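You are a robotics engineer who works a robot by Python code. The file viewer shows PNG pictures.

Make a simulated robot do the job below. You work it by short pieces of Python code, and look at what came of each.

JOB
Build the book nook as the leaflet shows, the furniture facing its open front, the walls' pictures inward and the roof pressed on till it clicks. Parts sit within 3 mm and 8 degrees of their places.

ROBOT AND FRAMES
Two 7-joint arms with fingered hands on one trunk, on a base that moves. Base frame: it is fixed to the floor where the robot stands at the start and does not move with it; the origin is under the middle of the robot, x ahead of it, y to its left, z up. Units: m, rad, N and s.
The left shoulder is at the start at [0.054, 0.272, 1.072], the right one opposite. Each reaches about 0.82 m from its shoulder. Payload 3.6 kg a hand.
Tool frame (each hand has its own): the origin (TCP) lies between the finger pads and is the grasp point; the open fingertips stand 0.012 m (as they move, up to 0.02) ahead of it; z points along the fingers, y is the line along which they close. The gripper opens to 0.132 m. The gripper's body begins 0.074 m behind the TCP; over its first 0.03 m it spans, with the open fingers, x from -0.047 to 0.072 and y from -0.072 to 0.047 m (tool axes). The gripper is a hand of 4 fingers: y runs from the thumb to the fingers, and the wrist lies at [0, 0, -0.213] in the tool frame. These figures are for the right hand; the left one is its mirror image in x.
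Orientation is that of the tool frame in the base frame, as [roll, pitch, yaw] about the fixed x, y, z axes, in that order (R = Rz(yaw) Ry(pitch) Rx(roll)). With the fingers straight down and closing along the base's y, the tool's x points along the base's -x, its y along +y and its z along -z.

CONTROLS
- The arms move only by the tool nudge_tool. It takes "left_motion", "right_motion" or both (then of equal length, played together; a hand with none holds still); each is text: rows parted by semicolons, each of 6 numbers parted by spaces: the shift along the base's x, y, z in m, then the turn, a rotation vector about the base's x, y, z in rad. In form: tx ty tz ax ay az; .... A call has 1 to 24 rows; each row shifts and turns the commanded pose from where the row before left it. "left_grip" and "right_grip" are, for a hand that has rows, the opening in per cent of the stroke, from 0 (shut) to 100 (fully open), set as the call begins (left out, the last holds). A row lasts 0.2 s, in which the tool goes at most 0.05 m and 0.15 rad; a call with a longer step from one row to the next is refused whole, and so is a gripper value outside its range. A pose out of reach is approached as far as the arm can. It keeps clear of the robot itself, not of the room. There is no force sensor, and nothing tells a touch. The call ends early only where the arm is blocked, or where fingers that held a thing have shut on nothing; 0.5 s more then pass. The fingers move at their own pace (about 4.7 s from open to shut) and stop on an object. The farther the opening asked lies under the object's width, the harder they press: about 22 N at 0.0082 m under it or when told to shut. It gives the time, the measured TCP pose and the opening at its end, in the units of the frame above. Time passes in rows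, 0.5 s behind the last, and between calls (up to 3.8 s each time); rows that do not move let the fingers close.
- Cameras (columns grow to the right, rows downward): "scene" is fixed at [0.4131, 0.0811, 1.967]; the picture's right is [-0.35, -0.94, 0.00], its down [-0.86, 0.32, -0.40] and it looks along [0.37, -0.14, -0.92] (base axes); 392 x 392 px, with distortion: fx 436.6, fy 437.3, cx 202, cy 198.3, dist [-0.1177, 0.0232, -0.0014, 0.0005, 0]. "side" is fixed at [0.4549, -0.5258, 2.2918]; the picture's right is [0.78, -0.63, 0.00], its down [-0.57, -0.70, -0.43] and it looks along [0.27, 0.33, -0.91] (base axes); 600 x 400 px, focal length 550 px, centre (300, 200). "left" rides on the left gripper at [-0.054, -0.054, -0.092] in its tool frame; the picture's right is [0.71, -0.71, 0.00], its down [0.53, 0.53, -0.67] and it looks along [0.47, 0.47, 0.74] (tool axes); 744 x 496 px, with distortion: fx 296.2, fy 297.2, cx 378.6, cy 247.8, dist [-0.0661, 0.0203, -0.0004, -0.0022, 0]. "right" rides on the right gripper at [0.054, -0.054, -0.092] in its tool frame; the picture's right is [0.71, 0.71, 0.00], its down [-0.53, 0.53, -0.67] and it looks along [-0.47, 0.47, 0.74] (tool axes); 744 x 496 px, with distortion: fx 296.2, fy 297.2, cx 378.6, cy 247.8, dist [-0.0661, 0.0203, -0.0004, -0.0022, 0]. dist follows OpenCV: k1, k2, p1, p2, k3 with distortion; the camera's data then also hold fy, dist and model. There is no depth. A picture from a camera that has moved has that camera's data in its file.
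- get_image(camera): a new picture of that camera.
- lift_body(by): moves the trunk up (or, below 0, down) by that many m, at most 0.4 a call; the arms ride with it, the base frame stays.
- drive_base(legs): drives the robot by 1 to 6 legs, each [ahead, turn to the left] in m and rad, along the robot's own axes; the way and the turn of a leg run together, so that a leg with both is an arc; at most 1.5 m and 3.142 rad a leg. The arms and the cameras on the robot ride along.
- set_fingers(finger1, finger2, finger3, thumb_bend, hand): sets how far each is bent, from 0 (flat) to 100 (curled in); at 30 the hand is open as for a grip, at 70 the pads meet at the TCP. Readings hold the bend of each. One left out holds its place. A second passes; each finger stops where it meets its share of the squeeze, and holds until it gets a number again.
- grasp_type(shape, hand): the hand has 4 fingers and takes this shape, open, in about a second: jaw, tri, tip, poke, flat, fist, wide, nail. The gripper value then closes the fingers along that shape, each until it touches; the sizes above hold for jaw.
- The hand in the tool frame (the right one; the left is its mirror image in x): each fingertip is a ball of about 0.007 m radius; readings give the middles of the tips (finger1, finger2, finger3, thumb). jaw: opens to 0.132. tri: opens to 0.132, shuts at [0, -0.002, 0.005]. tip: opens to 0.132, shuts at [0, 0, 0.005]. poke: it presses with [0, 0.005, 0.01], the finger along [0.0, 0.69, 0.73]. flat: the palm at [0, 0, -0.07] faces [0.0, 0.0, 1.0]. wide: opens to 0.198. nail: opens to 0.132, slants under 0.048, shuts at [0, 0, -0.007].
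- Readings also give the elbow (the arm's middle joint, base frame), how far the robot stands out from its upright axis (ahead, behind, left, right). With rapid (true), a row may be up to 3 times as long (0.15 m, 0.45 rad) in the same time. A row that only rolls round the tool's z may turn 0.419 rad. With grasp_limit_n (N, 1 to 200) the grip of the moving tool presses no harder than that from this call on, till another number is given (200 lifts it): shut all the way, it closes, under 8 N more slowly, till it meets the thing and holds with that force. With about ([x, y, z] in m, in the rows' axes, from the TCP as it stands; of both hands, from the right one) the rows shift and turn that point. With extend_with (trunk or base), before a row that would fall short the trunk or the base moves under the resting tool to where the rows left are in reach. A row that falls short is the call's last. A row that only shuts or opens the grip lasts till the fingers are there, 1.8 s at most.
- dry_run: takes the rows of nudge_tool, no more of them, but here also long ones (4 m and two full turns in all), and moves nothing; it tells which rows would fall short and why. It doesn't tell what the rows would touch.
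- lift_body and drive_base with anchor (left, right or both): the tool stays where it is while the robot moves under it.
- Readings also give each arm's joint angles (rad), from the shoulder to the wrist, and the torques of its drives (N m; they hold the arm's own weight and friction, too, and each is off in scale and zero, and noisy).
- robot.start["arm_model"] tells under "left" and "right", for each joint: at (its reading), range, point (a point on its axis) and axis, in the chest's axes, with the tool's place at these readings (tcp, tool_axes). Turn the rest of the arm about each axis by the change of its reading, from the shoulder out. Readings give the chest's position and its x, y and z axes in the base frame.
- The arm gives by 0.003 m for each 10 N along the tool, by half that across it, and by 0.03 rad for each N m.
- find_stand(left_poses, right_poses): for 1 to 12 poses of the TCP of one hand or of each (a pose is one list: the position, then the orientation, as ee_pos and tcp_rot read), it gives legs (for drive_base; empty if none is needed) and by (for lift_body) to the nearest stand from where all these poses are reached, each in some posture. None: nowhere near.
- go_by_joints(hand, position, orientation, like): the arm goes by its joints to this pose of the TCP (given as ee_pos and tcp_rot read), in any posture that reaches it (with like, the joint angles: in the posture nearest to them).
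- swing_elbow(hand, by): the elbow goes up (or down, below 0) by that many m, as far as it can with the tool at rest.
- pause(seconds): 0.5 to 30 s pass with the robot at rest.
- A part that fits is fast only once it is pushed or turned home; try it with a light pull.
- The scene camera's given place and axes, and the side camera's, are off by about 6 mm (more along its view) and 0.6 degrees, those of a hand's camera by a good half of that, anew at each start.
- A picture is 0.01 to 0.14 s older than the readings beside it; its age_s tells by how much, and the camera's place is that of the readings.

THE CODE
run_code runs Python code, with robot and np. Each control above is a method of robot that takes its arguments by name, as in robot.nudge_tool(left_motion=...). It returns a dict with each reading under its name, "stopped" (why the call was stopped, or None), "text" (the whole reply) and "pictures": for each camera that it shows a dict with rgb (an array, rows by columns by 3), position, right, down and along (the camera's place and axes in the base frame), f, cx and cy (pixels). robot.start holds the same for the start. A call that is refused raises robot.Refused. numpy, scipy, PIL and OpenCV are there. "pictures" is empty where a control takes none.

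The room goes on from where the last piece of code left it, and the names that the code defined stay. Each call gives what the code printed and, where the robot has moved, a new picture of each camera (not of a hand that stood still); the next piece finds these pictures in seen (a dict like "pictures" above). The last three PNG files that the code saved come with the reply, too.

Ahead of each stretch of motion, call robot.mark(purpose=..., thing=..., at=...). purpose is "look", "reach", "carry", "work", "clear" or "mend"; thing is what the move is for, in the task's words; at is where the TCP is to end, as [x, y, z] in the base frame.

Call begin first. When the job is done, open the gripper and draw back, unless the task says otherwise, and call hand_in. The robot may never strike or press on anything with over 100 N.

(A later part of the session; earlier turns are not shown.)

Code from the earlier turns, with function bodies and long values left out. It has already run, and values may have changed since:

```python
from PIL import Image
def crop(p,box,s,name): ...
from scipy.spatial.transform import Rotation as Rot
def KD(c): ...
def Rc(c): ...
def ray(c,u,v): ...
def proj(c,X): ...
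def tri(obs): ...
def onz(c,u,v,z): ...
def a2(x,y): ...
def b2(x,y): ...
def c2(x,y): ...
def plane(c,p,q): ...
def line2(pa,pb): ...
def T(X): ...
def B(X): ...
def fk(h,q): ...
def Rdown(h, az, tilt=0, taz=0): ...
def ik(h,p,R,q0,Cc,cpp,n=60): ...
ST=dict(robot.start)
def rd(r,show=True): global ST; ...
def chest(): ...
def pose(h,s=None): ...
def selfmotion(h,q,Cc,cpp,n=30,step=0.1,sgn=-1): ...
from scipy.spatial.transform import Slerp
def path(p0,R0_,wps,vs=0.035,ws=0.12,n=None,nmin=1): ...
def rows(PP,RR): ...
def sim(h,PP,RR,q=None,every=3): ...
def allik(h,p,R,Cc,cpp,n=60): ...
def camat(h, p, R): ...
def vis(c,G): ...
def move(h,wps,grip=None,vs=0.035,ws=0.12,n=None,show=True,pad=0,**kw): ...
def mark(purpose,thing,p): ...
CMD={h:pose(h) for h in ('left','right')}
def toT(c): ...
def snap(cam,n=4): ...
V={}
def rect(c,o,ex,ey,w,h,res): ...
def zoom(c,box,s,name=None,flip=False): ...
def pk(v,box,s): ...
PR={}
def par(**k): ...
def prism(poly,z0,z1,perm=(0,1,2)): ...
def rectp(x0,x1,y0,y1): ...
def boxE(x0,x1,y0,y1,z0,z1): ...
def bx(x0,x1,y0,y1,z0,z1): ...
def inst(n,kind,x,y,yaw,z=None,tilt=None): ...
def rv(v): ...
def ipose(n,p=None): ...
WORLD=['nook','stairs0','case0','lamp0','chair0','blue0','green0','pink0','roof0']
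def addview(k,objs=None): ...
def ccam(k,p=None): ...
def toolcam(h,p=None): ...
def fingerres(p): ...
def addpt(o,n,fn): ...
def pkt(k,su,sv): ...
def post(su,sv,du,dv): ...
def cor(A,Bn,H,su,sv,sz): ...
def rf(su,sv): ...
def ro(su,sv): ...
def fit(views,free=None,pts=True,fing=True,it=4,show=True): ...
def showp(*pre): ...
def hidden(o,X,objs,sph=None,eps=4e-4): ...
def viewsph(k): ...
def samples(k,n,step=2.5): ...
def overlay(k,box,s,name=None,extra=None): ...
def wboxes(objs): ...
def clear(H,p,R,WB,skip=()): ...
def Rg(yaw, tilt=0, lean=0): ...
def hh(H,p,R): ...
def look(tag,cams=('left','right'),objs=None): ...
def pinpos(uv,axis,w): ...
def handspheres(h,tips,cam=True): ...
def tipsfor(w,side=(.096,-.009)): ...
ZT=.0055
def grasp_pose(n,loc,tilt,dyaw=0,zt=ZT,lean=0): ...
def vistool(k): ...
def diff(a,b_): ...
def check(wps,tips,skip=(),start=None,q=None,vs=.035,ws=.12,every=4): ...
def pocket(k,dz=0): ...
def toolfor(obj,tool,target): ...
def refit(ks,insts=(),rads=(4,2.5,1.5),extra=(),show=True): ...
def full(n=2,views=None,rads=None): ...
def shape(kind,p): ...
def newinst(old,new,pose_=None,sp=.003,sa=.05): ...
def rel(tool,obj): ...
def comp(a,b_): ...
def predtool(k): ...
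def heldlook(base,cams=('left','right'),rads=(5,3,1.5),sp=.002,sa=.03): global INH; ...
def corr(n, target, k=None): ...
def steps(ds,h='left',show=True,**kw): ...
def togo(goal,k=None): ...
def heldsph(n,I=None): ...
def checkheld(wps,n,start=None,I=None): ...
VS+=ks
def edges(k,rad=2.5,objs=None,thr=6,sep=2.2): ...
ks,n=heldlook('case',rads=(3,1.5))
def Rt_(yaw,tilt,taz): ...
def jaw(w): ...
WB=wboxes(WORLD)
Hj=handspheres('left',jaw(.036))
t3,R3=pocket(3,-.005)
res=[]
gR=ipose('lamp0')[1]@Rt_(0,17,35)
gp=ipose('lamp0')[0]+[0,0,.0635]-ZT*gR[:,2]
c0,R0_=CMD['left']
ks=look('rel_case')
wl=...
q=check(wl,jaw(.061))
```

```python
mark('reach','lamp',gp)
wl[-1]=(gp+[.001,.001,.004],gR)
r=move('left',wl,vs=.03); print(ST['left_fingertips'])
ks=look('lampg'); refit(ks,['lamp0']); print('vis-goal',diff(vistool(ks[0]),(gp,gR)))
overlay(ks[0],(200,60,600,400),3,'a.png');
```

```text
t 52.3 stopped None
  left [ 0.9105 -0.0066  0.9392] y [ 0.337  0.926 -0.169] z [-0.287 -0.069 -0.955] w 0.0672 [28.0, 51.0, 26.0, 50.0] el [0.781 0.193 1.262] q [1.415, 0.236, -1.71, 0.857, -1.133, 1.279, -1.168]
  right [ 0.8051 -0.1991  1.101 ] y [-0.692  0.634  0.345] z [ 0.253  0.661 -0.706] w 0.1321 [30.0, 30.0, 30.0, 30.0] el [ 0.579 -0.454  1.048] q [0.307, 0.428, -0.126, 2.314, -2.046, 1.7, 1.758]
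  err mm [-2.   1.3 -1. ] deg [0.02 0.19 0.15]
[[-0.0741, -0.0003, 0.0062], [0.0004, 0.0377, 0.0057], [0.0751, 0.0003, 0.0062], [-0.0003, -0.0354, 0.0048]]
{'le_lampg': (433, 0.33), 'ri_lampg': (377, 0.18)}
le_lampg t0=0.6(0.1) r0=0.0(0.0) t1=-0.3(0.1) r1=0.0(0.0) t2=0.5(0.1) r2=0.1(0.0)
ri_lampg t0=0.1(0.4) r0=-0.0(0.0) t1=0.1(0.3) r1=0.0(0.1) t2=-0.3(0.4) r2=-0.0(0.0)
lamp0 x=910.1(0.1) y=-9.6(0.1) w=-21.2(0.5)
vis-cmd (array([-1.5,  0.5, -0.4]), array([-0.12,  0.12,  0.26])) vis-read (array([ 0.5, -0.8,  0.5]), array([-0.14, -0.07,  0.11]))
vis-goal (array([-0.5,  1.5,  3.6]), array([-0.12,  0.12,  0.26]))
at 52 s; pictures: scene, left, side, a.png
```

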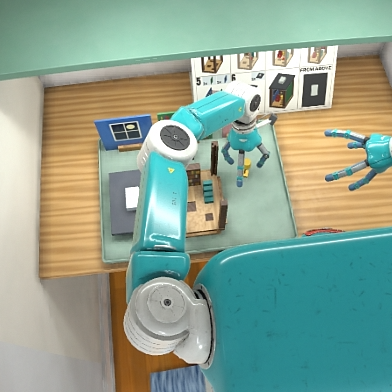

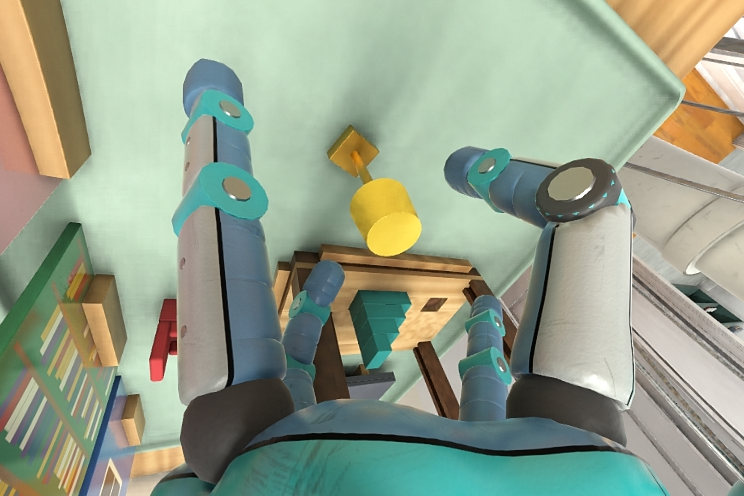

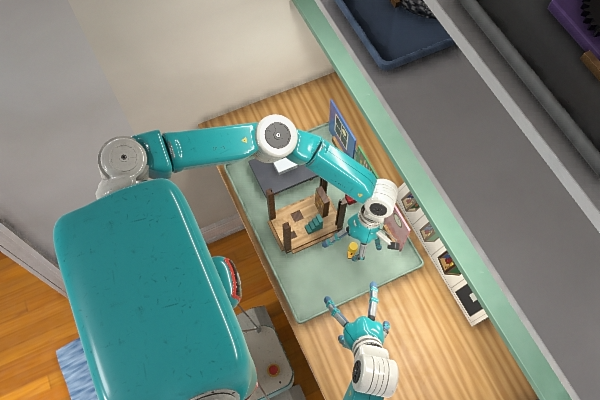

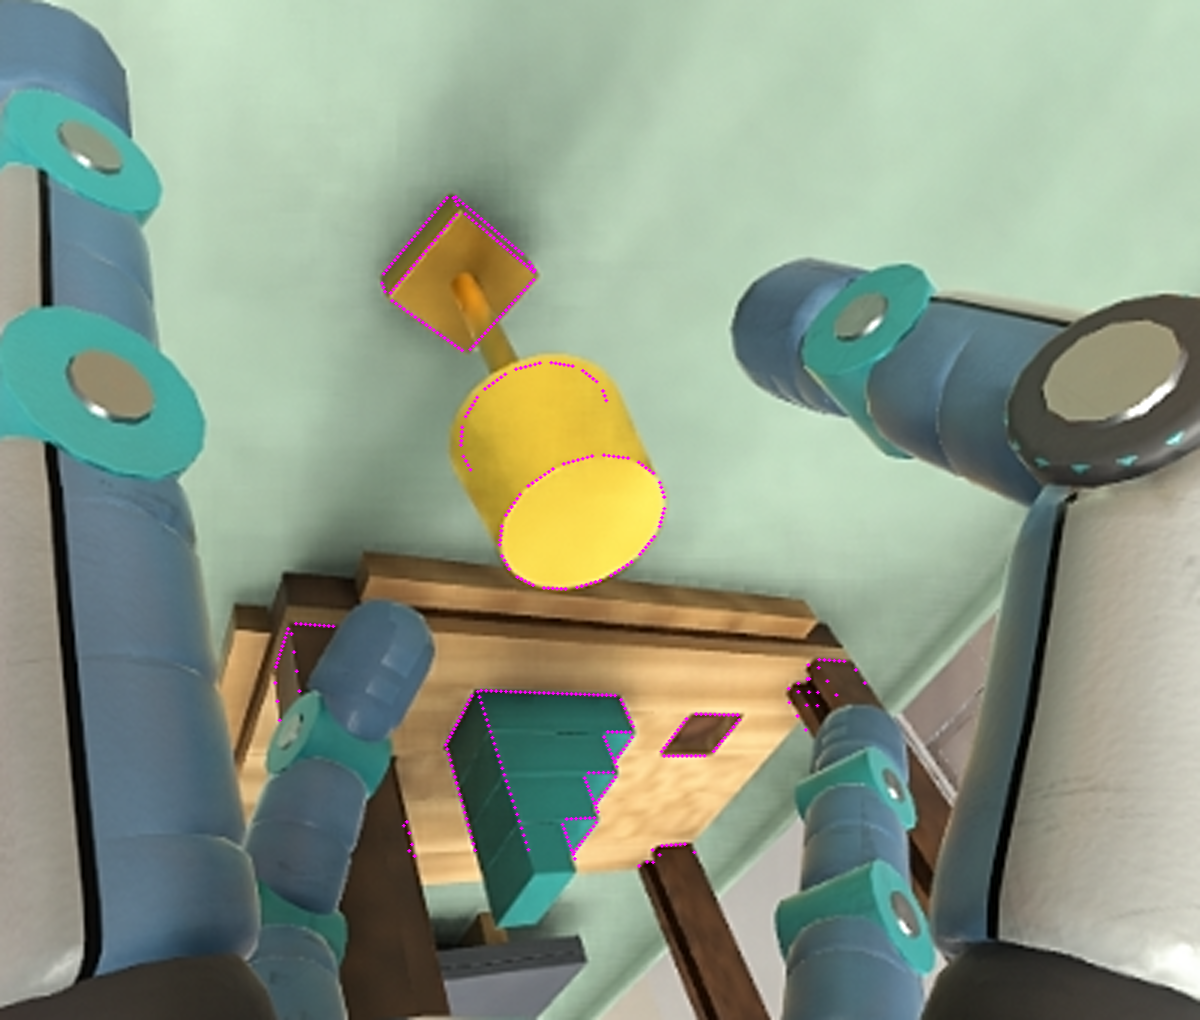

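```python
par(lr2=(.0128,.002))
shape1=shape
def shape(kind,p):
    if kind=='lamp':
        d=(-p['lD']/2,p['lD']/2,-p['lW']/2,p['lW']/2,0,p['lh']); r=p['lr']; an=np.arange(14)*2*np.pi/14
        c1=prism([(r*np.cos(t),r*np.sin(t)) for t in an],0,p['lH'])[::3]; c2_=prism([(p['lr2']*np.cos(t),p['lr2']*np.sin(t)) for t in an],0,p['lH']-p['lS'])[::3]
        return np.vstack([boxE(*d),c1,c2_]),[bx(*d)]+[bx(-r*u,r*u,-r*v,r*v,p['lH']-p['lS'],p['lH']) for u,v in ((.68,.68),(.9,.35),(.35,.9))]+[bx(-.0025,.0025,-.0025,.0025,0,p['lH']-.01)]
    return shape1(kind,p)
VS+=['le_lampg']; full(rads=(2.5,1.5)); showp('','left','nook','lamp0','chair0','stairs13')
gp=ipose('lamp0')[0]+[0,0,.0635]-ZT*gR[:,2]; d=diff(vistool(ks[0]),(gp,gR)); print(d,diff(ipose('stairs13'),pocket(1)))
r=steps([-d[0]*1e-3])
r=rd(robot.set_fingers(hand='left',finger1=58,finger2=58,finger3=58,thumb_bend=58)); print(ST['left_fingertips'])
ks=look('lampg2'); refit(ks,['lamp0']); print('vis-goal',diff(vistool(ks[0]),(gp,gR)))
```

```text
{'sc_start': (284, 0.22), 'si_start': (290, 0.25), 'ri_tilt': (665, 0.18), 'ri_1': (324, 0.24), 'le_1': (944, 0.15), 'le_2': (580, 0.12), 'ri_2': (615, 0.17), 'le_3': (379, 0.19), 'le_11': (562, 0.11), 'ri_11': (507, 0.22), 'le_15': (907, 0.13), 'ri_15': (538, 0.2), 'le_lampg': (461, 0.23), 'fing': (28, 0.39)}
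{'sc_start': (275, 0.21), 'si_start': (293, 0.23), 'ri_tilt': (668, 0.18), 'ri_1': (336, 0.23), 'le_1': (941, 0.13), 'le_2': (565, 0.12), 'ri_2': (596, 0.16), 'le_3': (374, 0.19), 'le_11': (556, 0.11), 'ri_11': (488, 0.18), 'le_15': (899, 0.11), 'ri_15': (521, 0.17), 'le_lampg': (460, 0.22), 'fing': (28, 0.36)}
 ztray=867.0(0.6) hf=15.7(0.1) ht=175.3(0.3) a=77.8(0.1) b=50.9(0.1) pw=8.0(0.0) g=2.9(0.0) gd=4.5(0.0) go=0.0(0.0) k0u=55.9(0.1) k0v=13.9(0.1) k0a=9.4(0.0) k0b=25.4(0.1) k1u=12.0(0.1) k1v=-27.1(0.1) k1a=22.4(0.1) k1b=12.4(0.1) k2u=-13.9(0.1) k2v=23.9(0.1) k2a=14.4(0.1) k2b=14.4(0.1) k3u=-49.9(0.2) k3v=-21.9(0.2) k3a=10.5(0.1) k3b=10.3(0.1) sL=43.6(0.1) sW=23.7(0.1) sH=56.7(0.2) bT=17.6(0.1) bW=49.5(0.3) bH=99.0(0.4) lW=19.8(0.1) lD=19.7(0.1) lh=7.5(0.1) lH=73.7(0.2) lr=11.2(0.1) lS=19.8(0.2) cD=27.4(0.4) cW=26.8(0.3) cH=44.2(0.6) cb=6.6(0.2) ca=5.0(3.0) ch=27.7(0.6) cs=14.0(5.0) wW=146.7(0.3) wP=93.1(0.3) wH=157.5(0.4) wT=4.7(0.1) rA=90.1(0.2) rB=63.4(0.2) rT=11.7(0.2) oA=29.6(0.2) oB=17.8(0.2) oH=18.3(0.2) sB=5.1(0.2) lr2=13.3(0.1)
left t0=-3.6(0.2) r0=-0.0(0.0) t1=0.2(0.3) r1=-0.1(0.1) t2=5.2(0.5) r2=-0.1(0.1)
nook x=836.6(0.4) y=128.8(0.4) w=0.4(0.1)
lamp0 x=909.8(0.3) y=-9.0(0.4) w=-21.5(0.3)
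chair0 x=985.7(0.5) y=140.1(0.5) w=-1.7(0.6)
stairs13 x=848.6(0.4) y=101.8(0.6) z=877.5(0.6) w=0.5(0.4) a=0.2(0.6) b=0.1(0.3)
(array([-0.6,  1.7,  3.6]), array([-0.12,  0.1 ,  0.15])) (array([-0.2, -0. , -5.3]), array([0.18, 0.08, 0.07]))
t 52.7 None [ 0.9122 -0.0083  0.9358] err (array([-0.8,  1.3, -0.8]), array([-0.  ,  0.14,  0.21])) w 0.0672 [28.0, 51.0, 26.0, 50.0] tq [15.43, 2.13, 4.27, -1.07, 0.29, 0.21, 0.06]
t 54.0 stopped None
  left [ 0.9119 -0.0083  0.9353] y [ 0.336  0.926 -0.171] z [-0.286 -0.072 -0.956] w 0.049 [38.0, 57.0, 37.0, 56.0] el [0.78  0.186 1.262] q [1.408, 0.218, -1.71, 0.826, -1.133, 1.283, -1.18]
  right [ 0.805  -0.1992  1.101 ] y [-0.692  0.634  0.345] z [ 0.253  0.661 -0.706] w 0.1321 [30.0, 30.0, 30.0, 30.0] el [ 0.579 -0.454  1.048] q [0.307, 0.428, -0.126, 2.314, -2.046, 1.7, 1.758]
[[-0.0573, 0.0002, 0.0112], [0.0, 0.028, 0.005], [0.0589, -0.0005, 0.0107], [0.0005, -0.0281, 0.0056]]
{'le_lampg2': (434, 0.21), 'ri_lampg2': (403, 0.17)}
le_lampg2 t0=1.0(0.1) r0=-0.0(0.0) t1=1.2(0.1) r1=0.0(0.0) t2=-0.1(0.1) r2=0.1(0.0)
ri_lampg2 t0=0.1(0.4) r0=0.0(0.0) t1=0.1(0.2) r1=0.0(0.1) t2=-0.3(0.4) r2=-0.0(0.0)
lamp0 x=909.9(0.1) y=-9.1(0.1) w=-21.5(0.5)
vis-cmd (array([-1. ,  0. , -0.5]), array([-0.09,  0.15,  0.18])) vis-read (array([ 0.2, -1.3,  0.8]), array([ 0.04,  0.02, -0.05]))
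vis-goal (array([ 0.7, -0.9,  0.2]), array([-0.09,  0.15,  0.18]))
at 54 s; pictures: scene, left, side
```

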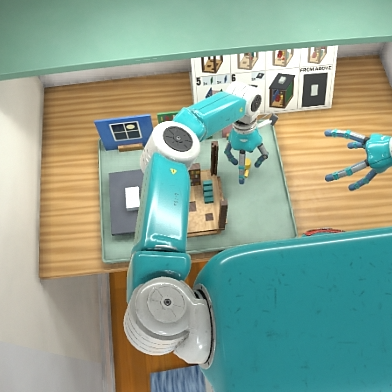

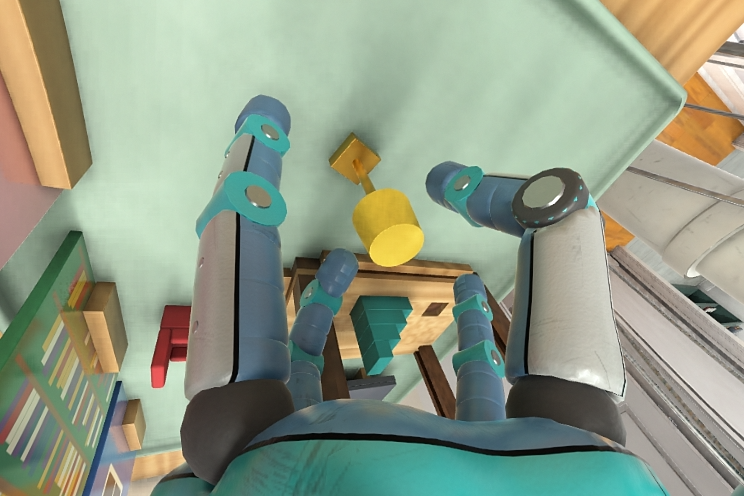

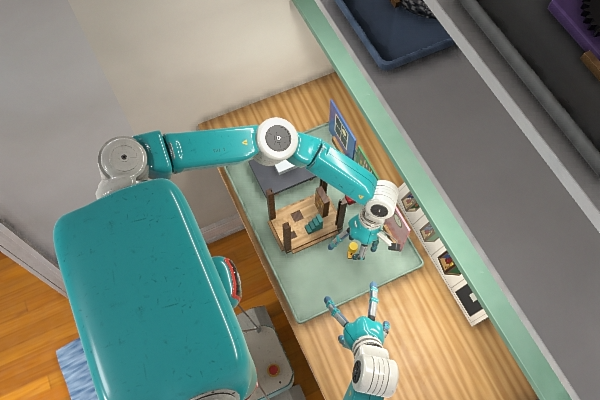

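```python
r=rd(robot.set_fingers(hand='left',finger1=67,finger2=67,finger3=67,thumb_bend=67),False); print(r['time'],ST['left_bend'],ST['left_fingertips'],r['text'][:100])
r=rd(robot.pause(seconds=2),False); print(r['time'],ST['left_bend'],ST['left_fingertips'])
```

```text
55.3 [48.0, 60.0, 48.0, 67.0] [[-0.0392, 0.0001, 0.0129], [0.0004, 0.021, 0.0082], [0.0398, -0.0001, 0.0129], [0.0001, -0.0137, 0.0065]] time: 55.3
left_ee_pos: [0.8838, -0.2248, 0.9356]
left_tcp_rot: [-2.965, -0.243, 2.511]
left_width: 
57.3 [56.0, 58.0, 56.0, 67.0] [[-0.025, -0.0007, 0.012], [-0.0006, 0.024, 0.0093], [0.026, -0.0002, 0.0121], [0.0005, -0.009, 0.0043]]
at 57 s; pictures: scene, left, side
```

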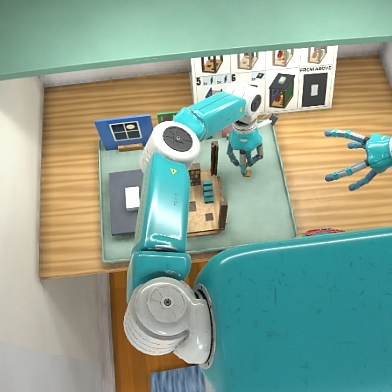

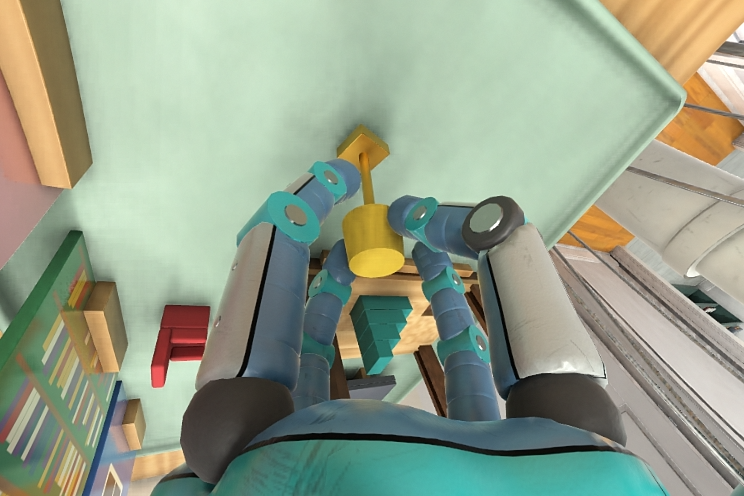

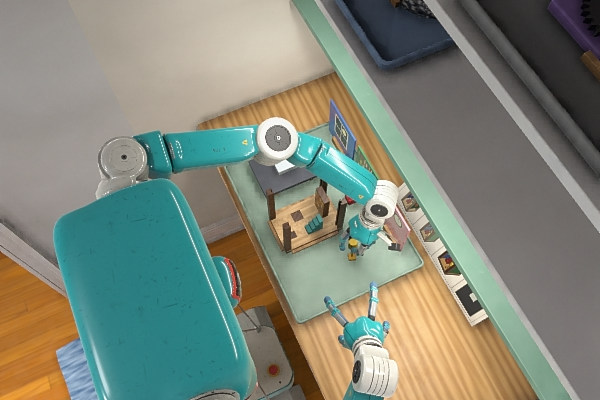

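```python
INH=rel(vistool(ks[0]),ipose('lamp0'))
ks=look('lampg3'); 
zoom(V[ks[0]],(280,100,480,310),6,'a.png'); zoom(V[ks[1]],(280,20,430,170),8,'b.png');
print(ST['left_joint torques'])
```

```text
[15.26, 2.51, 4.33, -1.2, 0.22, 0.08, 0.08]
at 57 s; pictures: a.png, b.png
```

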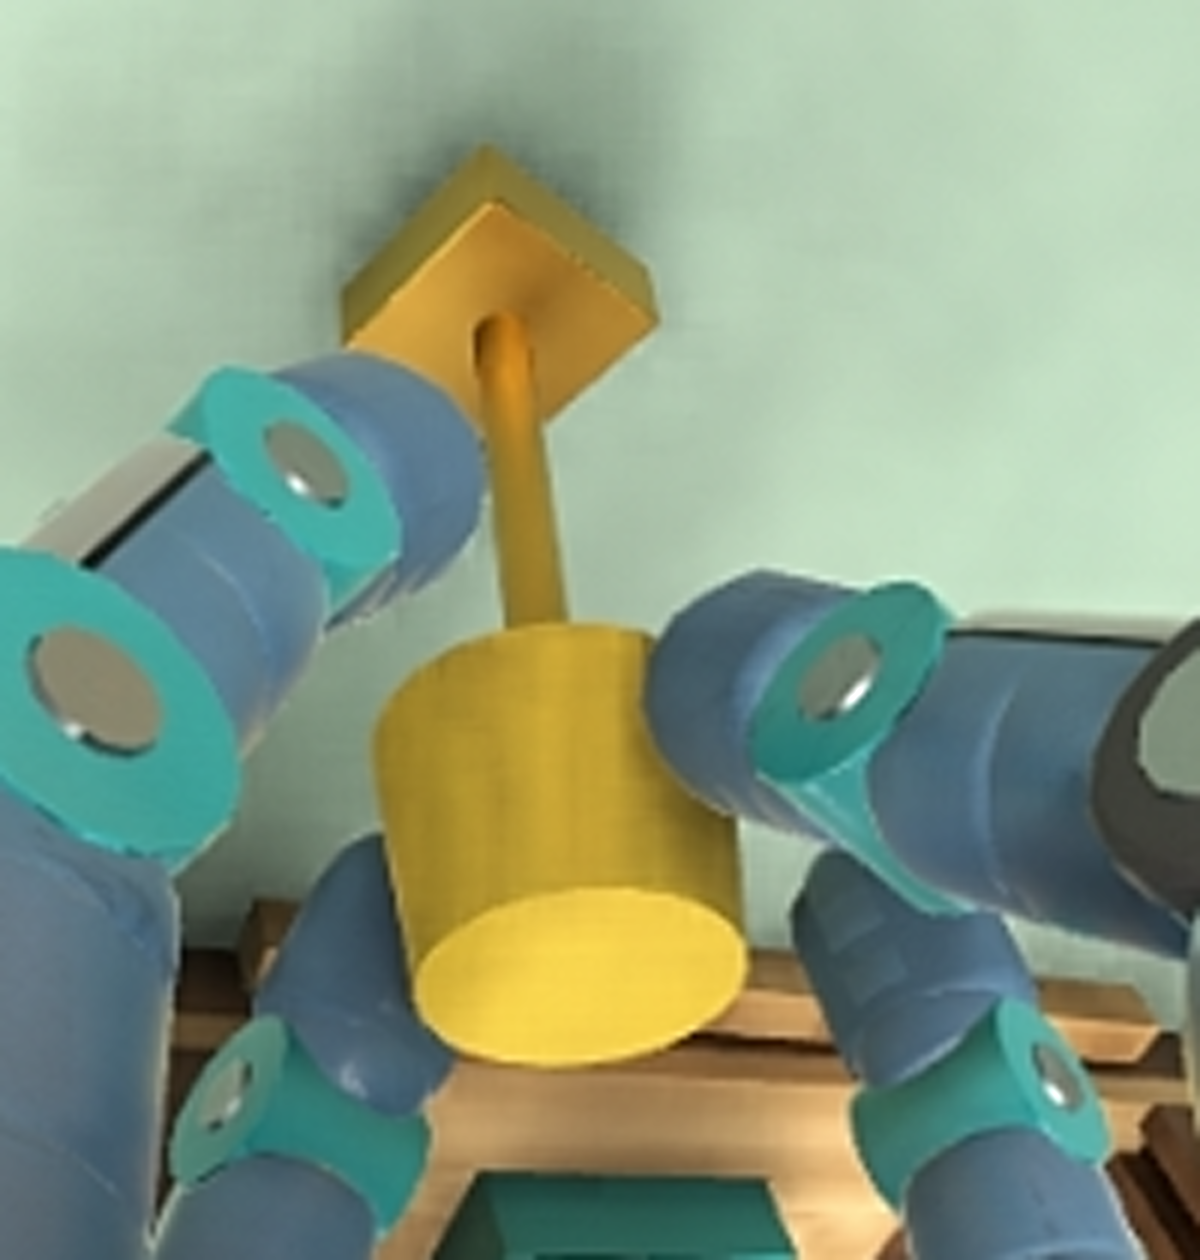

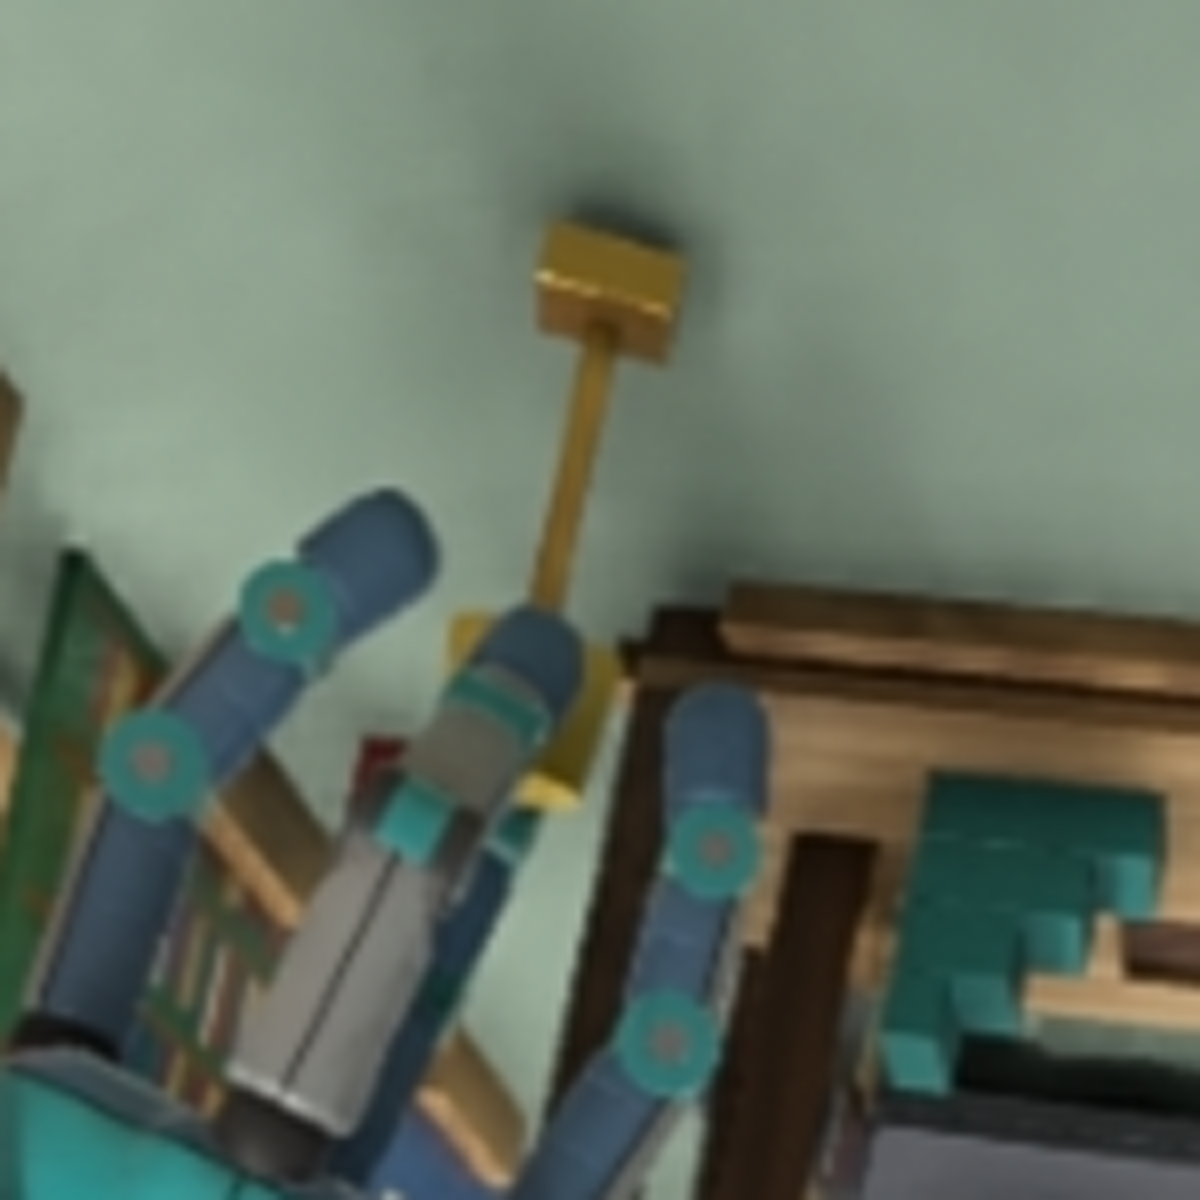

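```python
t0,R0l=ipose('lamp0'); newinst('lamp0','lampA',(t0+[0,-.004,.002],rv(R0l@[-.2,0,0])@R0l),sp=.01,sa=.2)
for k in ks: V[k]['objs']=list(WORLD)
a=pk(ks[0],(280,100),6); b_=pk(ks[1],(280,20),8); S=('lD','lW','lh')
for o,s in [(a(487,143),(1,-1,0)),(a(495,202),(1,-1,1)),(a(661,322),(-1,-1,1)),(a(341,290),(1,1,0)),(b_(550,218),(1,-1,0)),(b_(670,366),(-1,1,1))]: addpt(o,'lampA',cor(*S,*s))
addpt(a(581,976),'lampA',lambda p:(0,0,p['lH']))
fit(ks,free=[n for n in PR if n.startswith('lampA_')],fing=False,it=6); PTS=[]
refit(ks,['lampA'],rads=(3,2,1.5)); n='lampA'
INH=rel(vistool(ks[0]),ipose(n)); pp,pR=toolfor(ipose(n),vistool(ks[0]),pocket(3,-.005)); print(pp,pR)
Hn=handspheres('left',ST['left_fingertips']); WB=wboxes(WORLD)
for j in range(7): print(j,clear(Hn[Hn[:,4]==j],pp,pR,WB,(n,))[:2])
overlay(ks[0],(280,100,480,310),5,'a.png');
```

```text
{'le_lampg3': (10, 0.3), 'ri_lampg3': (4, 0.31)}
{'le_lampg3': (373, 0.21), 'ri_lampg3': (439, 0.19)}
le_lampg3 t0=1.1(0.1) r0=-0.0(0.1) t1=1.2(0.1) r1=0.0(0.0) t2=-0.2(0.2) r2=0.1(0.0)
ri_lampg3 t0=0.1(0.4) r0=0.0(0.0) t1=0.0(0.2) r1=0.0(0.1) t2=-0.4(0.4) r2=-0.0(0.0)
lampA x=907.9(0.1) y=-16.5(0.1) z=869.6(0.2) w=-18.2(0.6) a=-13.8(0.1) b=5.0(0.1)
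vis-cmd (array([-0.9,  0.1, -0.2]), array([-0.09,  0.18,  0.21])) vis-read (array([ 0.2, -1.2,  0.8]), array([ 0.04,  0.05, -0.03]))
[0.7883 0.0972 0.9444] [[-0.9696  0.0227 -0.2435]
 [ 0.0011  0.9961  0.0887]
 [ 0.2445  0.0858 -0.9658]]
0 [(0.0256, 0, 'stairs13'), (0.036, 0, 'caseF')]
1 [(0.0334, 1, 'nook'), (0.0517, 1, 'stairs13')]
2 [(-0.0036, 2, 'nook'), (0.065, 2, 'tray')]
3 [(0.0133, 3, 'nook'), (0.0524, 3, 'stairs13')]
4 [(-0.0022, 4, 'nook'), (0.0501, 4, 'caseF')]
5 [(0.0687, 5, 'nook'), (0.1229, 5, 'shelf')]
6 [(0.0379, 6, 'nook'), (0.0832, 6, 'caseF')]
at 57 s; pictures: a.png
```

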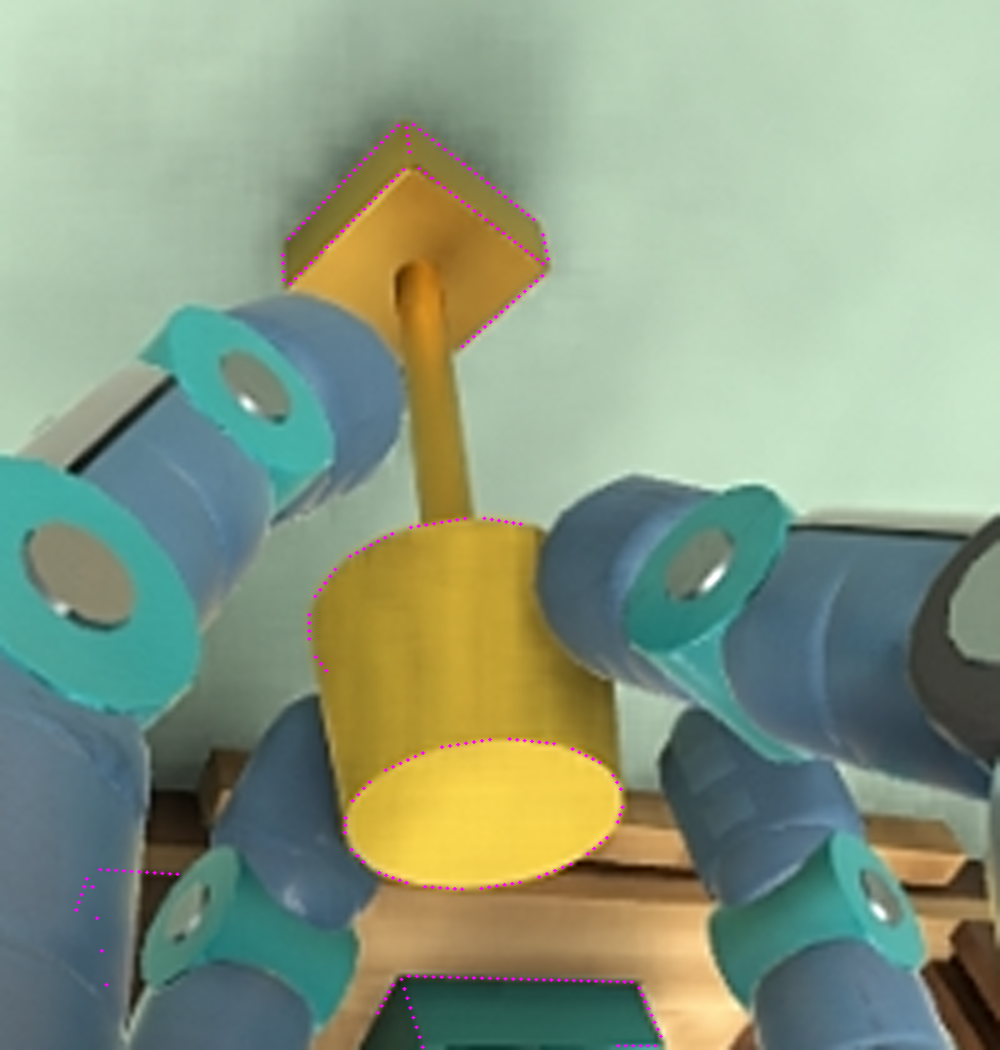

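```python
def pocketr(k,dz,a): t,R=pocket(k,dz); return t,R@rv([0,0,np.radians(a)])
for a in (90,-90,180):
    pp,pR=toolfor(ipose(n),vistool(ks[0]),pocketr(3,-.005,a)); print(a,[clear(Hn[Hn[:,4]==j],pp,pR,WB,(n,))[0] for j in range(7)])
pp,pR=toolfor(ipose(n),vistool(ks[0]),pocketr(3,0,90)); c0,R0_=CMD['left']
def mid(Ra,Rb,s): return Slerp([0,1],Rot.from_matrix([Ra,Rb]))(s).as_matrix()
wl=[(c0+[-.012,0,.03],R0_),([.85,.0,1.03],mid(R0_,pR,.25)),([.825,.05,1.085],mid(R0_,pR,.6)),(pp+[.015,0,.125],pR),(pp+[.004,.002,.05],pR),(pp+[.0008,.001,.005],pR)]
q=check(wl,ST['left_fingertips'],skip=(n,)); c=checkheld(wl,n)
```

```text
90 [(0.0242, 0, 'nook'), (0.0143, 1, 'nook'), (0.0209, 2, 'nook'), (0.0341, 3, 'stairs13'), (0.0098, 4, 'nook'), (0.0607, 5, 'nook'), (0.024, 6, 'nook')]
-90 [(0.0015, 0, 'nook'), (0.0303, 1, 'nook'), (0.0183, 2, 'nook'), (0.0066, 3, 'nook'), (-0.0284, 4, 'nook'), (0.0509, 5, 'nook'), (0.0015, 6, 'nook')]
180 [(0.0224, 0, 'nook'), (-0.0085, 1, 'nook'), (0.0319, 2, 'stairs13'), (0.0036, 3, 'nook'), (-0.0077, 4, 'nook'), (0.057, 5, 'nook'), (0.0162, 6, 'nook')]
  clear [(0.0112, 4, 1.0, 'nook'), (0.0167, 5, 0.17, 'shelf'), (0.0357, 3, 1.0, 'caseF'), (0.0409, 3, 1.0, 'stairs13'), (0.0432, 6, 0.0, 'pink0')]
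  elbow max [0.788 0.371 1.449] min [0.726 0.184 1.257] end [0.762 0.338 1.382] q [ 1.68  0.79 -2.2   1.95 -1.39  0.48  1.2 ] qmax [ 1.88  0.98 -1.7   2.04 -1.02  1.29  1.2 ] qmin [ 1.41  0.21 -2.2   0.81 -1.39  0.48 -1.19] ikerr 0.0002
  held [(59, 'nook'), (58, 'nook'), (59, 'nook'), (60, 'nook'), (62, 'nook'), (67, 'nook'), (71, 'nook'), (74, 'nook'), (76, 'nook'), (71, 'nook'), (63, 'nook'), (58, 'nook'), (52, 'nook'), (46, 'nook'), (40, 'nook'), (35, 'nook'), (32, 'nook'), (31, 'nook'), (29, 'nook'), (28, 'nook'), (28, 'nook'), (28, 'nook'), (26, 'nook'), (23, 'nook'), (21, 'nook'), (19, 'nook'), (18, 'nook'), (10, 'nook')]
at 57 s; pictures: none, as the robot has not moved
```

```python
wl[0]=(c0+[-.02,0,.022],R0_); wl[1]=([.84,.0,1.025],mid(R0_,pR,.25))
q=check(wl,ST['left_fingertips'],skip=(n,))
mark('carry','lamp',pp-[0,0,.005])
r=move('left',wl,vs=.028,ws=.13); print(ST['left_fingertips'])
ks,n=heldlook('lamp'); print('obj-pocket',diff(ipose(n),pocketr(3,0,90)))
overlay(ks[0],(260,60,500,310),5,'a.png');overlay(ks[1],(380,70,530,220),7,'b.png');
```

```text
clear [(0.0112, 4, 1.0, 'nook'), (0.0308, 5, 0.17, 'shelf'), (0.0357, 3, 1.0, 'caseF'), (0.0409, 3, 1.0, 'stairs13'), (0.0432, 6, 0.0, 'pink0')]
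  elbow max [0.788 0.371 1.449] min [0.726 0.184 1.257] end [0.762 0.338 1.382] q [ 1.68  0.79 -2.21  1.95 -1.39  0.48  1.2 ] qmax [ 1.88  0.98 -1.71  2.04 -1.02  1.29  1.2 ] qmin [ 1.41  0.21 -2.21  0.81 -1.39  0.48 -1.19] ikerr 0.0002
t 61.8 stopped None
  left [0.7968 0.1095 0.9539] y [-0.995  0.028  0.092] z [-0.096 -0.244 -0.965] w 0.0127 [56.0, 58.0, 56.0, 67.0] el [0.763 0.329 1.392] q [1.723, 0.764, -2.255, 1.948, -1.328, 0.435, 1.161]
  right [ 0.805  -0.1991  1.1011] y [-0.692  0.634  0.345] z [ 0.253  0.661 -0.706] w 0.1321 [30.0, 30.0, 30.0, 30.0] el [ 0.582 -0.456  1.045] q [0.309, 0.428, -0.126, 2.314, -2.046, 1.702, 1.759]
  err mm [-0.2  0.6 -0.5] deg [-0.05  0.34 -0.32]
[[-0.025, -0.0007, 0.012], [-0.0006, 0.024, 0.0093], [0.026, -0.0002, 0.0121], [0.0005, -0.009, 0.0043]]
{'le_32': (609, 0.35), 'ri_32': (487, 0.17)}
le_32 t0=0.8(0.1) r0=-0.1(0.0) t1=2.2(0.1) r1=-0.0(0.0) t2=0.7(0.1) r2=-0.1(0.0)
ri_32 t0=0.0(0.4) r0=-0.0(0.0) t1=0.1(0.3) r1=0.0(0.0) t2=-0.4(0.4) r2=-0.1(0.0)
lamp32 x=786.0(0.1) y=108.8(0.1) z=886.6(0.2) w=90.9(0.5) a=0.6(0.1) b=1.5(0.1)
vis-cmd (array([-0.2,  0.5, -1. ]), array([-0.07,  0.22, -0.29])) vis-read (array([-0.1, -0.1, -0.5]), array([-0.01, -0.12,  0.03]))
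in-hand change (array([-0.8,  1.2,  0.1]), array([-1.03, -0.58, -1.14]))
obj-pocket (array([-0.9,  2.3,  3.9]), array([0.61, 1.48, 0.5 ]))
at 62 s; pictures: scene, left, side, a.png, b.png
```

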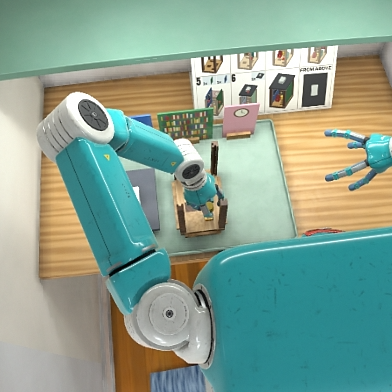

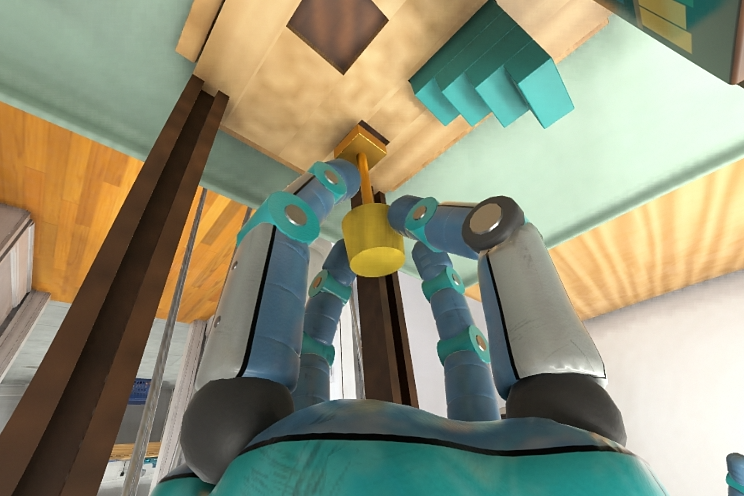

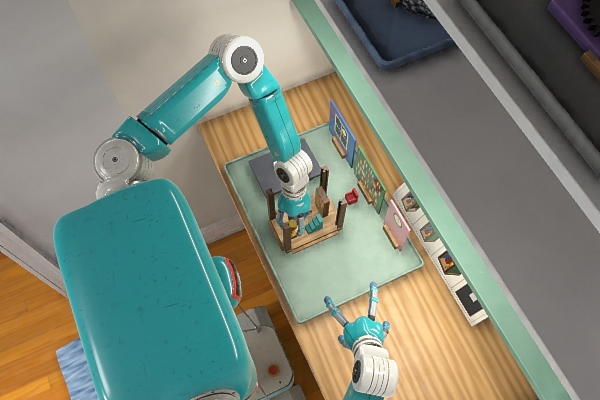

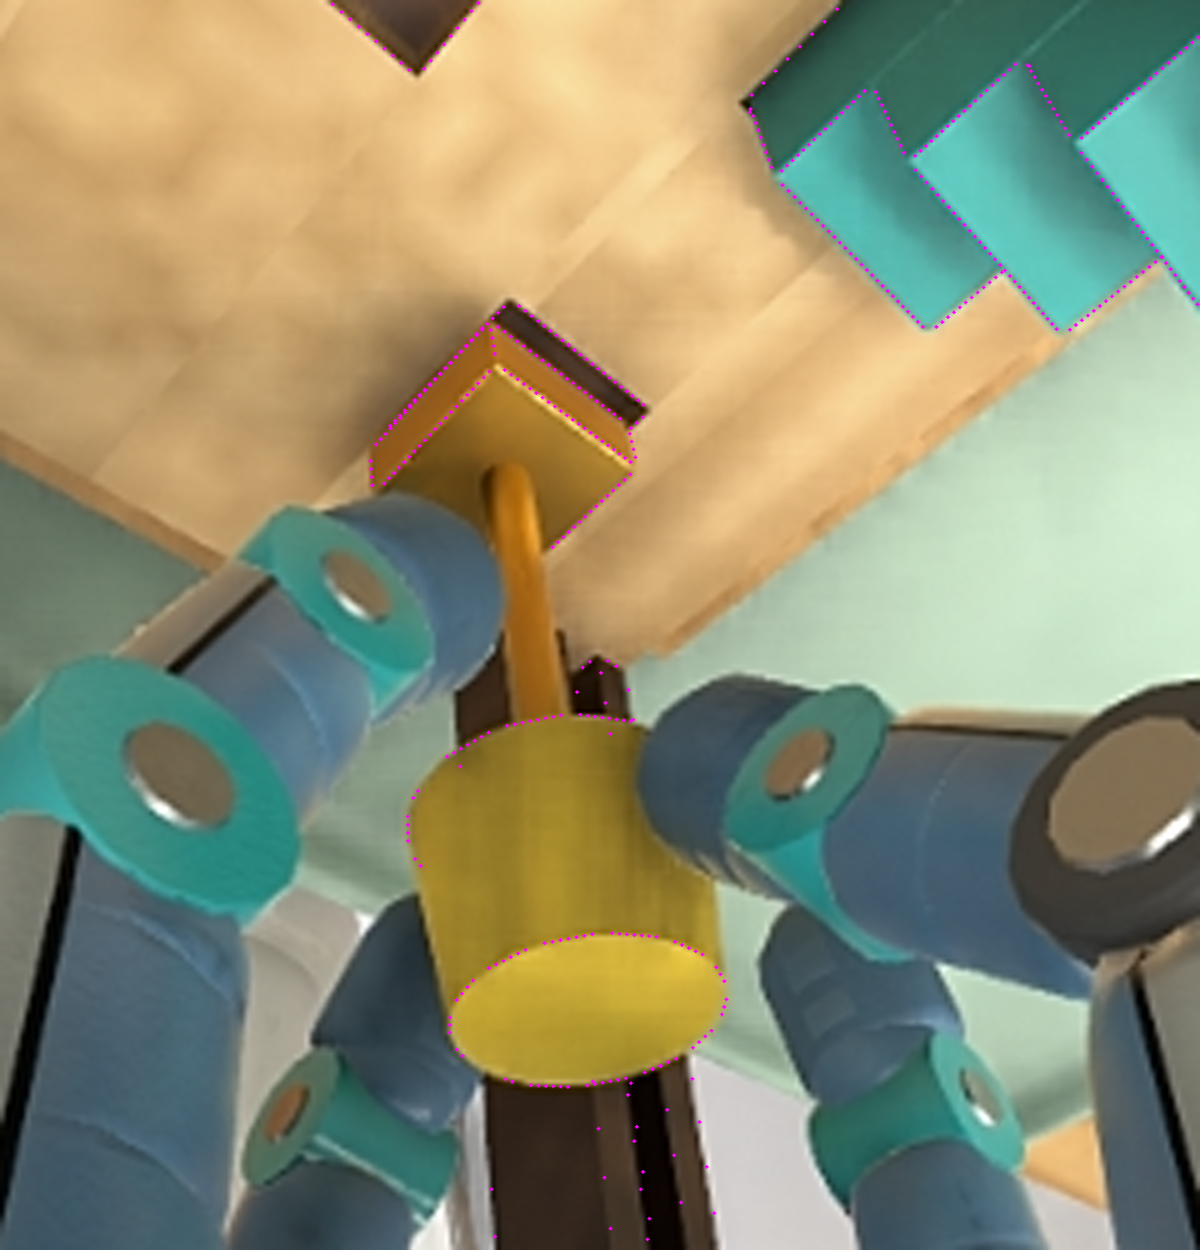

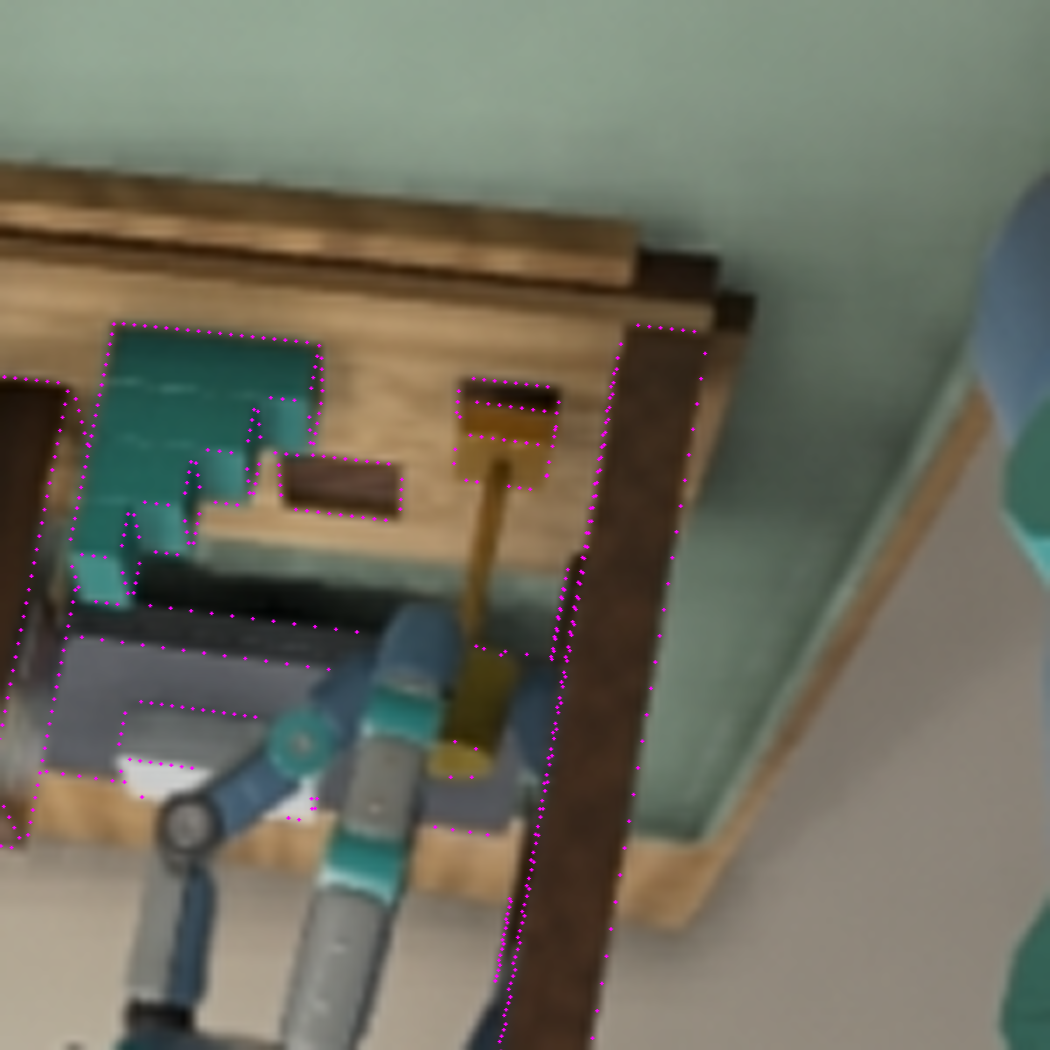

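```python
VS+=ks; full(rads=(2,1.5)); showp('left','nook'); print(diff(ipose('stairs13'),pocket(1)),diff(ipose('caseF'),pocket(0)))
d=diff(ipose(n),pocketr(3,.0012,90));print(d); INH=rel(vistool(ks[0]),ipose(n)); I0=INH
r=steps([-d[0]*1e-3])
ks,n=heldlook('lamp',rads=(2.5,1.5),sp=.001,sa=.01); print('obj-pocket',diff(ipose(n),pocketr(3,0,90)),diff(comp(vistool(ks[0]),I0),pocketr(3,0,90)))
def gapview(k,j,half=.02):
    t,R=pocket(j); im=rect(ccam(k),t+R@[half,half,0],-R[:,1],-R[:,0],2*half,2*half,.00005)
    Image.fromarray((255*(im/255.)**.8).astype(np.uint8)).save('a.png')
gapview(ks[0],3)
```

```text
{'sc_start': (277, 0.2), 'si_start': (293, 0.24), 'ri_tilt': (670, 0.18), 'ri_1': (330, 0.22), 'le_1': (941, 0.15), 'le_2': (582, 0.12), 'ri_2': (601, 0.16), 'le_3': (373, 0.19), 'le_11': (559, 0.11), 'ri_11': (493, 0.17), 'le_15': (900, 0.11), 'ri_15': (527, 0.17), 'le_lampg': (464, 0.22), 'le_32': (600, 0.14), 'ri_32': (488, 0.16), 'fing': (28, 0.46)}
{'sc_start': (283, 0.2), 'si_start': (294, 0.24), 'ri_tilt': (665, 0.18), 'ri_1': (326, 0.24), 'le_1': (941, 0.14), 'le_2': (592, 0.13), 'ri_2': (602, 0.15), 'le_3': (379, 0.2), 'le_11': (554, 0.11), 'ri_11': (491, 0.16), 'le_15': (908, 0.11), 'ri_15': (524, 0.16), 'le_lampg': (467, 0.22), 'le_32': (610, 0.13), 'ri_32': (489, 0.16), 'fing': (28, 0.52)}
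left t0=-3.6(0.2) r0=-0.0(0.0) t1=0.1(0.3) r1=-0.1(0.1) t2=4.5(0.4) r2=-0.1(0.1)
nook x=836.7(0.3) y=128.1(0.3) w=0.4(0.1)
(array([-0.3, -0.1, -5.1]), array([ 0.18,  0.34, -0.4 ])) (array([ 0.2,  0.4, -5.1]), array([-0.  , -0.01, -0.11]))
(array([-0.8,  2.3,  2.8]), array([0.67, 1.46, 0.55]))
t 62.3 None [0.7978 0.107  0.9517] err (array([0. , 0.4, 0.1]), array([ 0.  ,  0.17, -0.28])) w 0.0127 [56.0, 58.0, 56.0, 67.0] tq [13.08, 1.45, 4.26, -0.78, 0.13, -0.13, 0.11]
{'le_33': (596, 0.17), 'ri_33': (473, 0.15)}
le_33 t0=0.4(0.1) r0=-0.1(0.0) t1=0.2(0.1) r1=-0.0(0.0) t2=-1.0(0.1) r2=0.0(0.0)
ri_33 t0=-0.0(0.4) r0=-0.0(0.0) t1=0.1(0.3) r1=0.0(0.0) t2=-0.2(0.4) r2=-0.0(0.0)
lamp33 x=787.0(0.1) y=107.1(0.1) z=884.9(0.2) w=91.2(0.4) a=0.7(0.1) b=1.5(0.1)
vis-cmd (array([-0.4,  0.7, -0.2]), array([-0.01,  0.18, -0.19])) vis-read (array([-0.5,  0.3, -0.3]), array([-0.02,  0.02,  0.09]))
in-hand change (array([-0. ,  0. , -0.1]), array([-0.02,  0.01, -0.17]))
obj-pocket (array([-0. ,  1.3,  1.8]), array([0.7 , 1.47, 0.73])) (array([-0. ,  1.2,  1.8]), array([0.69, 1.41, 0.56]))
at 62 s; pictures: scene, side, a.png
```

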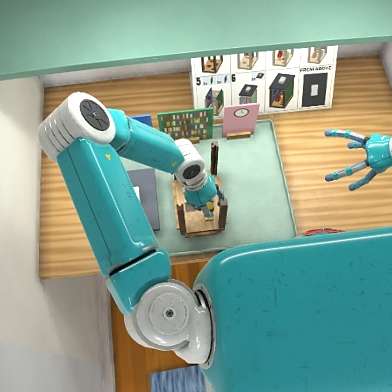

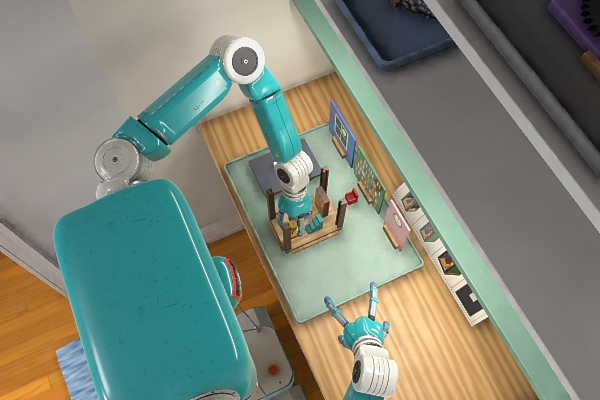

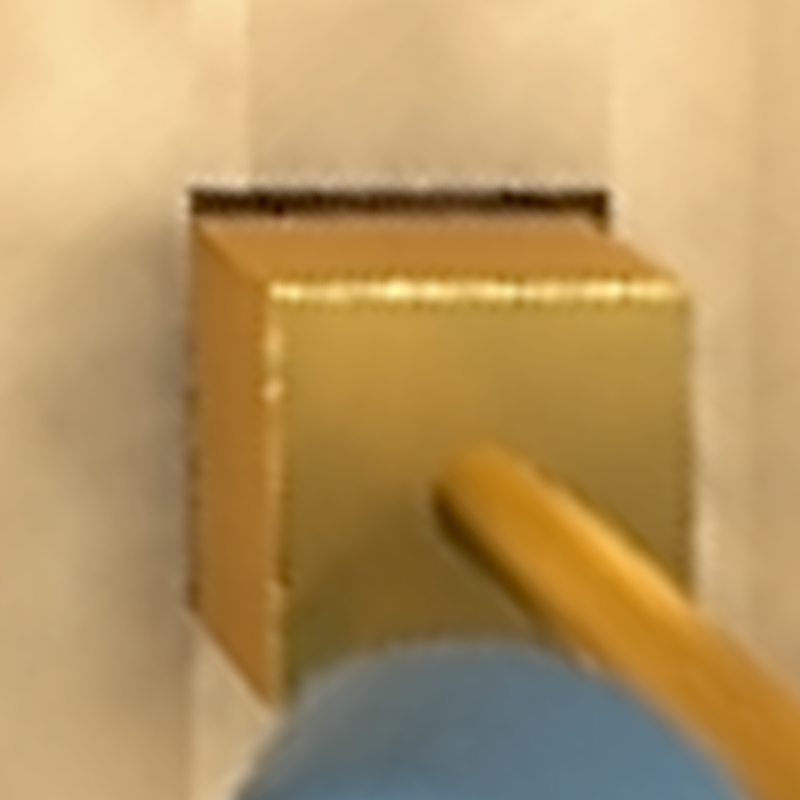

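```python
r=steps([[0,-.00125,-.0005],[0,0,-.0013],[0,0,-.0014]])
ks,n=heldlook('lamp',rads=(2.5,1.5),sp=.001,sa=.01); print('obj-pocket',diff(ipose(n),pocketr(3,0,90)),diff(comp(vistool(ks[0]),I0),pocketr(3,0,90)))
gapview(ks[0],3)
```

```text
t 63.2 None [0.7964 0.1055 0.9501] err (array([-1.3,  0.2,  1.7]), array([ 0.  ,  0.17, -0.28])) w 0.0127 [56.0, 58.0, 56.0, 67.0] tq [13.37, 1.48, 3.71, -0.45, 0.08, -0.18, 0.13]
{'le_34': (449, 0.33), 'ri_34': (476, 0.17)}
le_34 t0=-0.1(0.1) r0=0.0(0.1) t1=0.7(0.1) r1=-0.2(0.1) t2=-0.4(0.2) r2=-0.1(0.0)
ri_34 t0=-0.1(0.4) r0=-0.0(0.0) t1=0.2(0.3) r1=0.0(0.0) t2=-0.3(0.4) r2=-0.0(0.0)
lamp34 x=787.8(0.1) y=105.1(0.1) z=883.6(0.2) w=91.2(0.4) a=0.6(0.1) b=0.8(0.1)
vis-cmd (array([-0.4, -0.1,  1.5]), array([-0.04,  0.1 , -0.25])) vis-read (array([ 1. , -0.3, -0.2]), array([-0.04, -0.07,  0.03]))
in-hand change (array([-0. , -0.6, -0.3]), array([0.61, 0.  , 0.03]))
obj-pocket (array([ 0.7, -0.7,  0.6]), array([0.65, 0.79, 0.79])) (array([ 0.1, -0.9,  0.3]), array([0.66, 1.32, 0.5 ]))
at 63 s; pictures: scene, side, a.png
```

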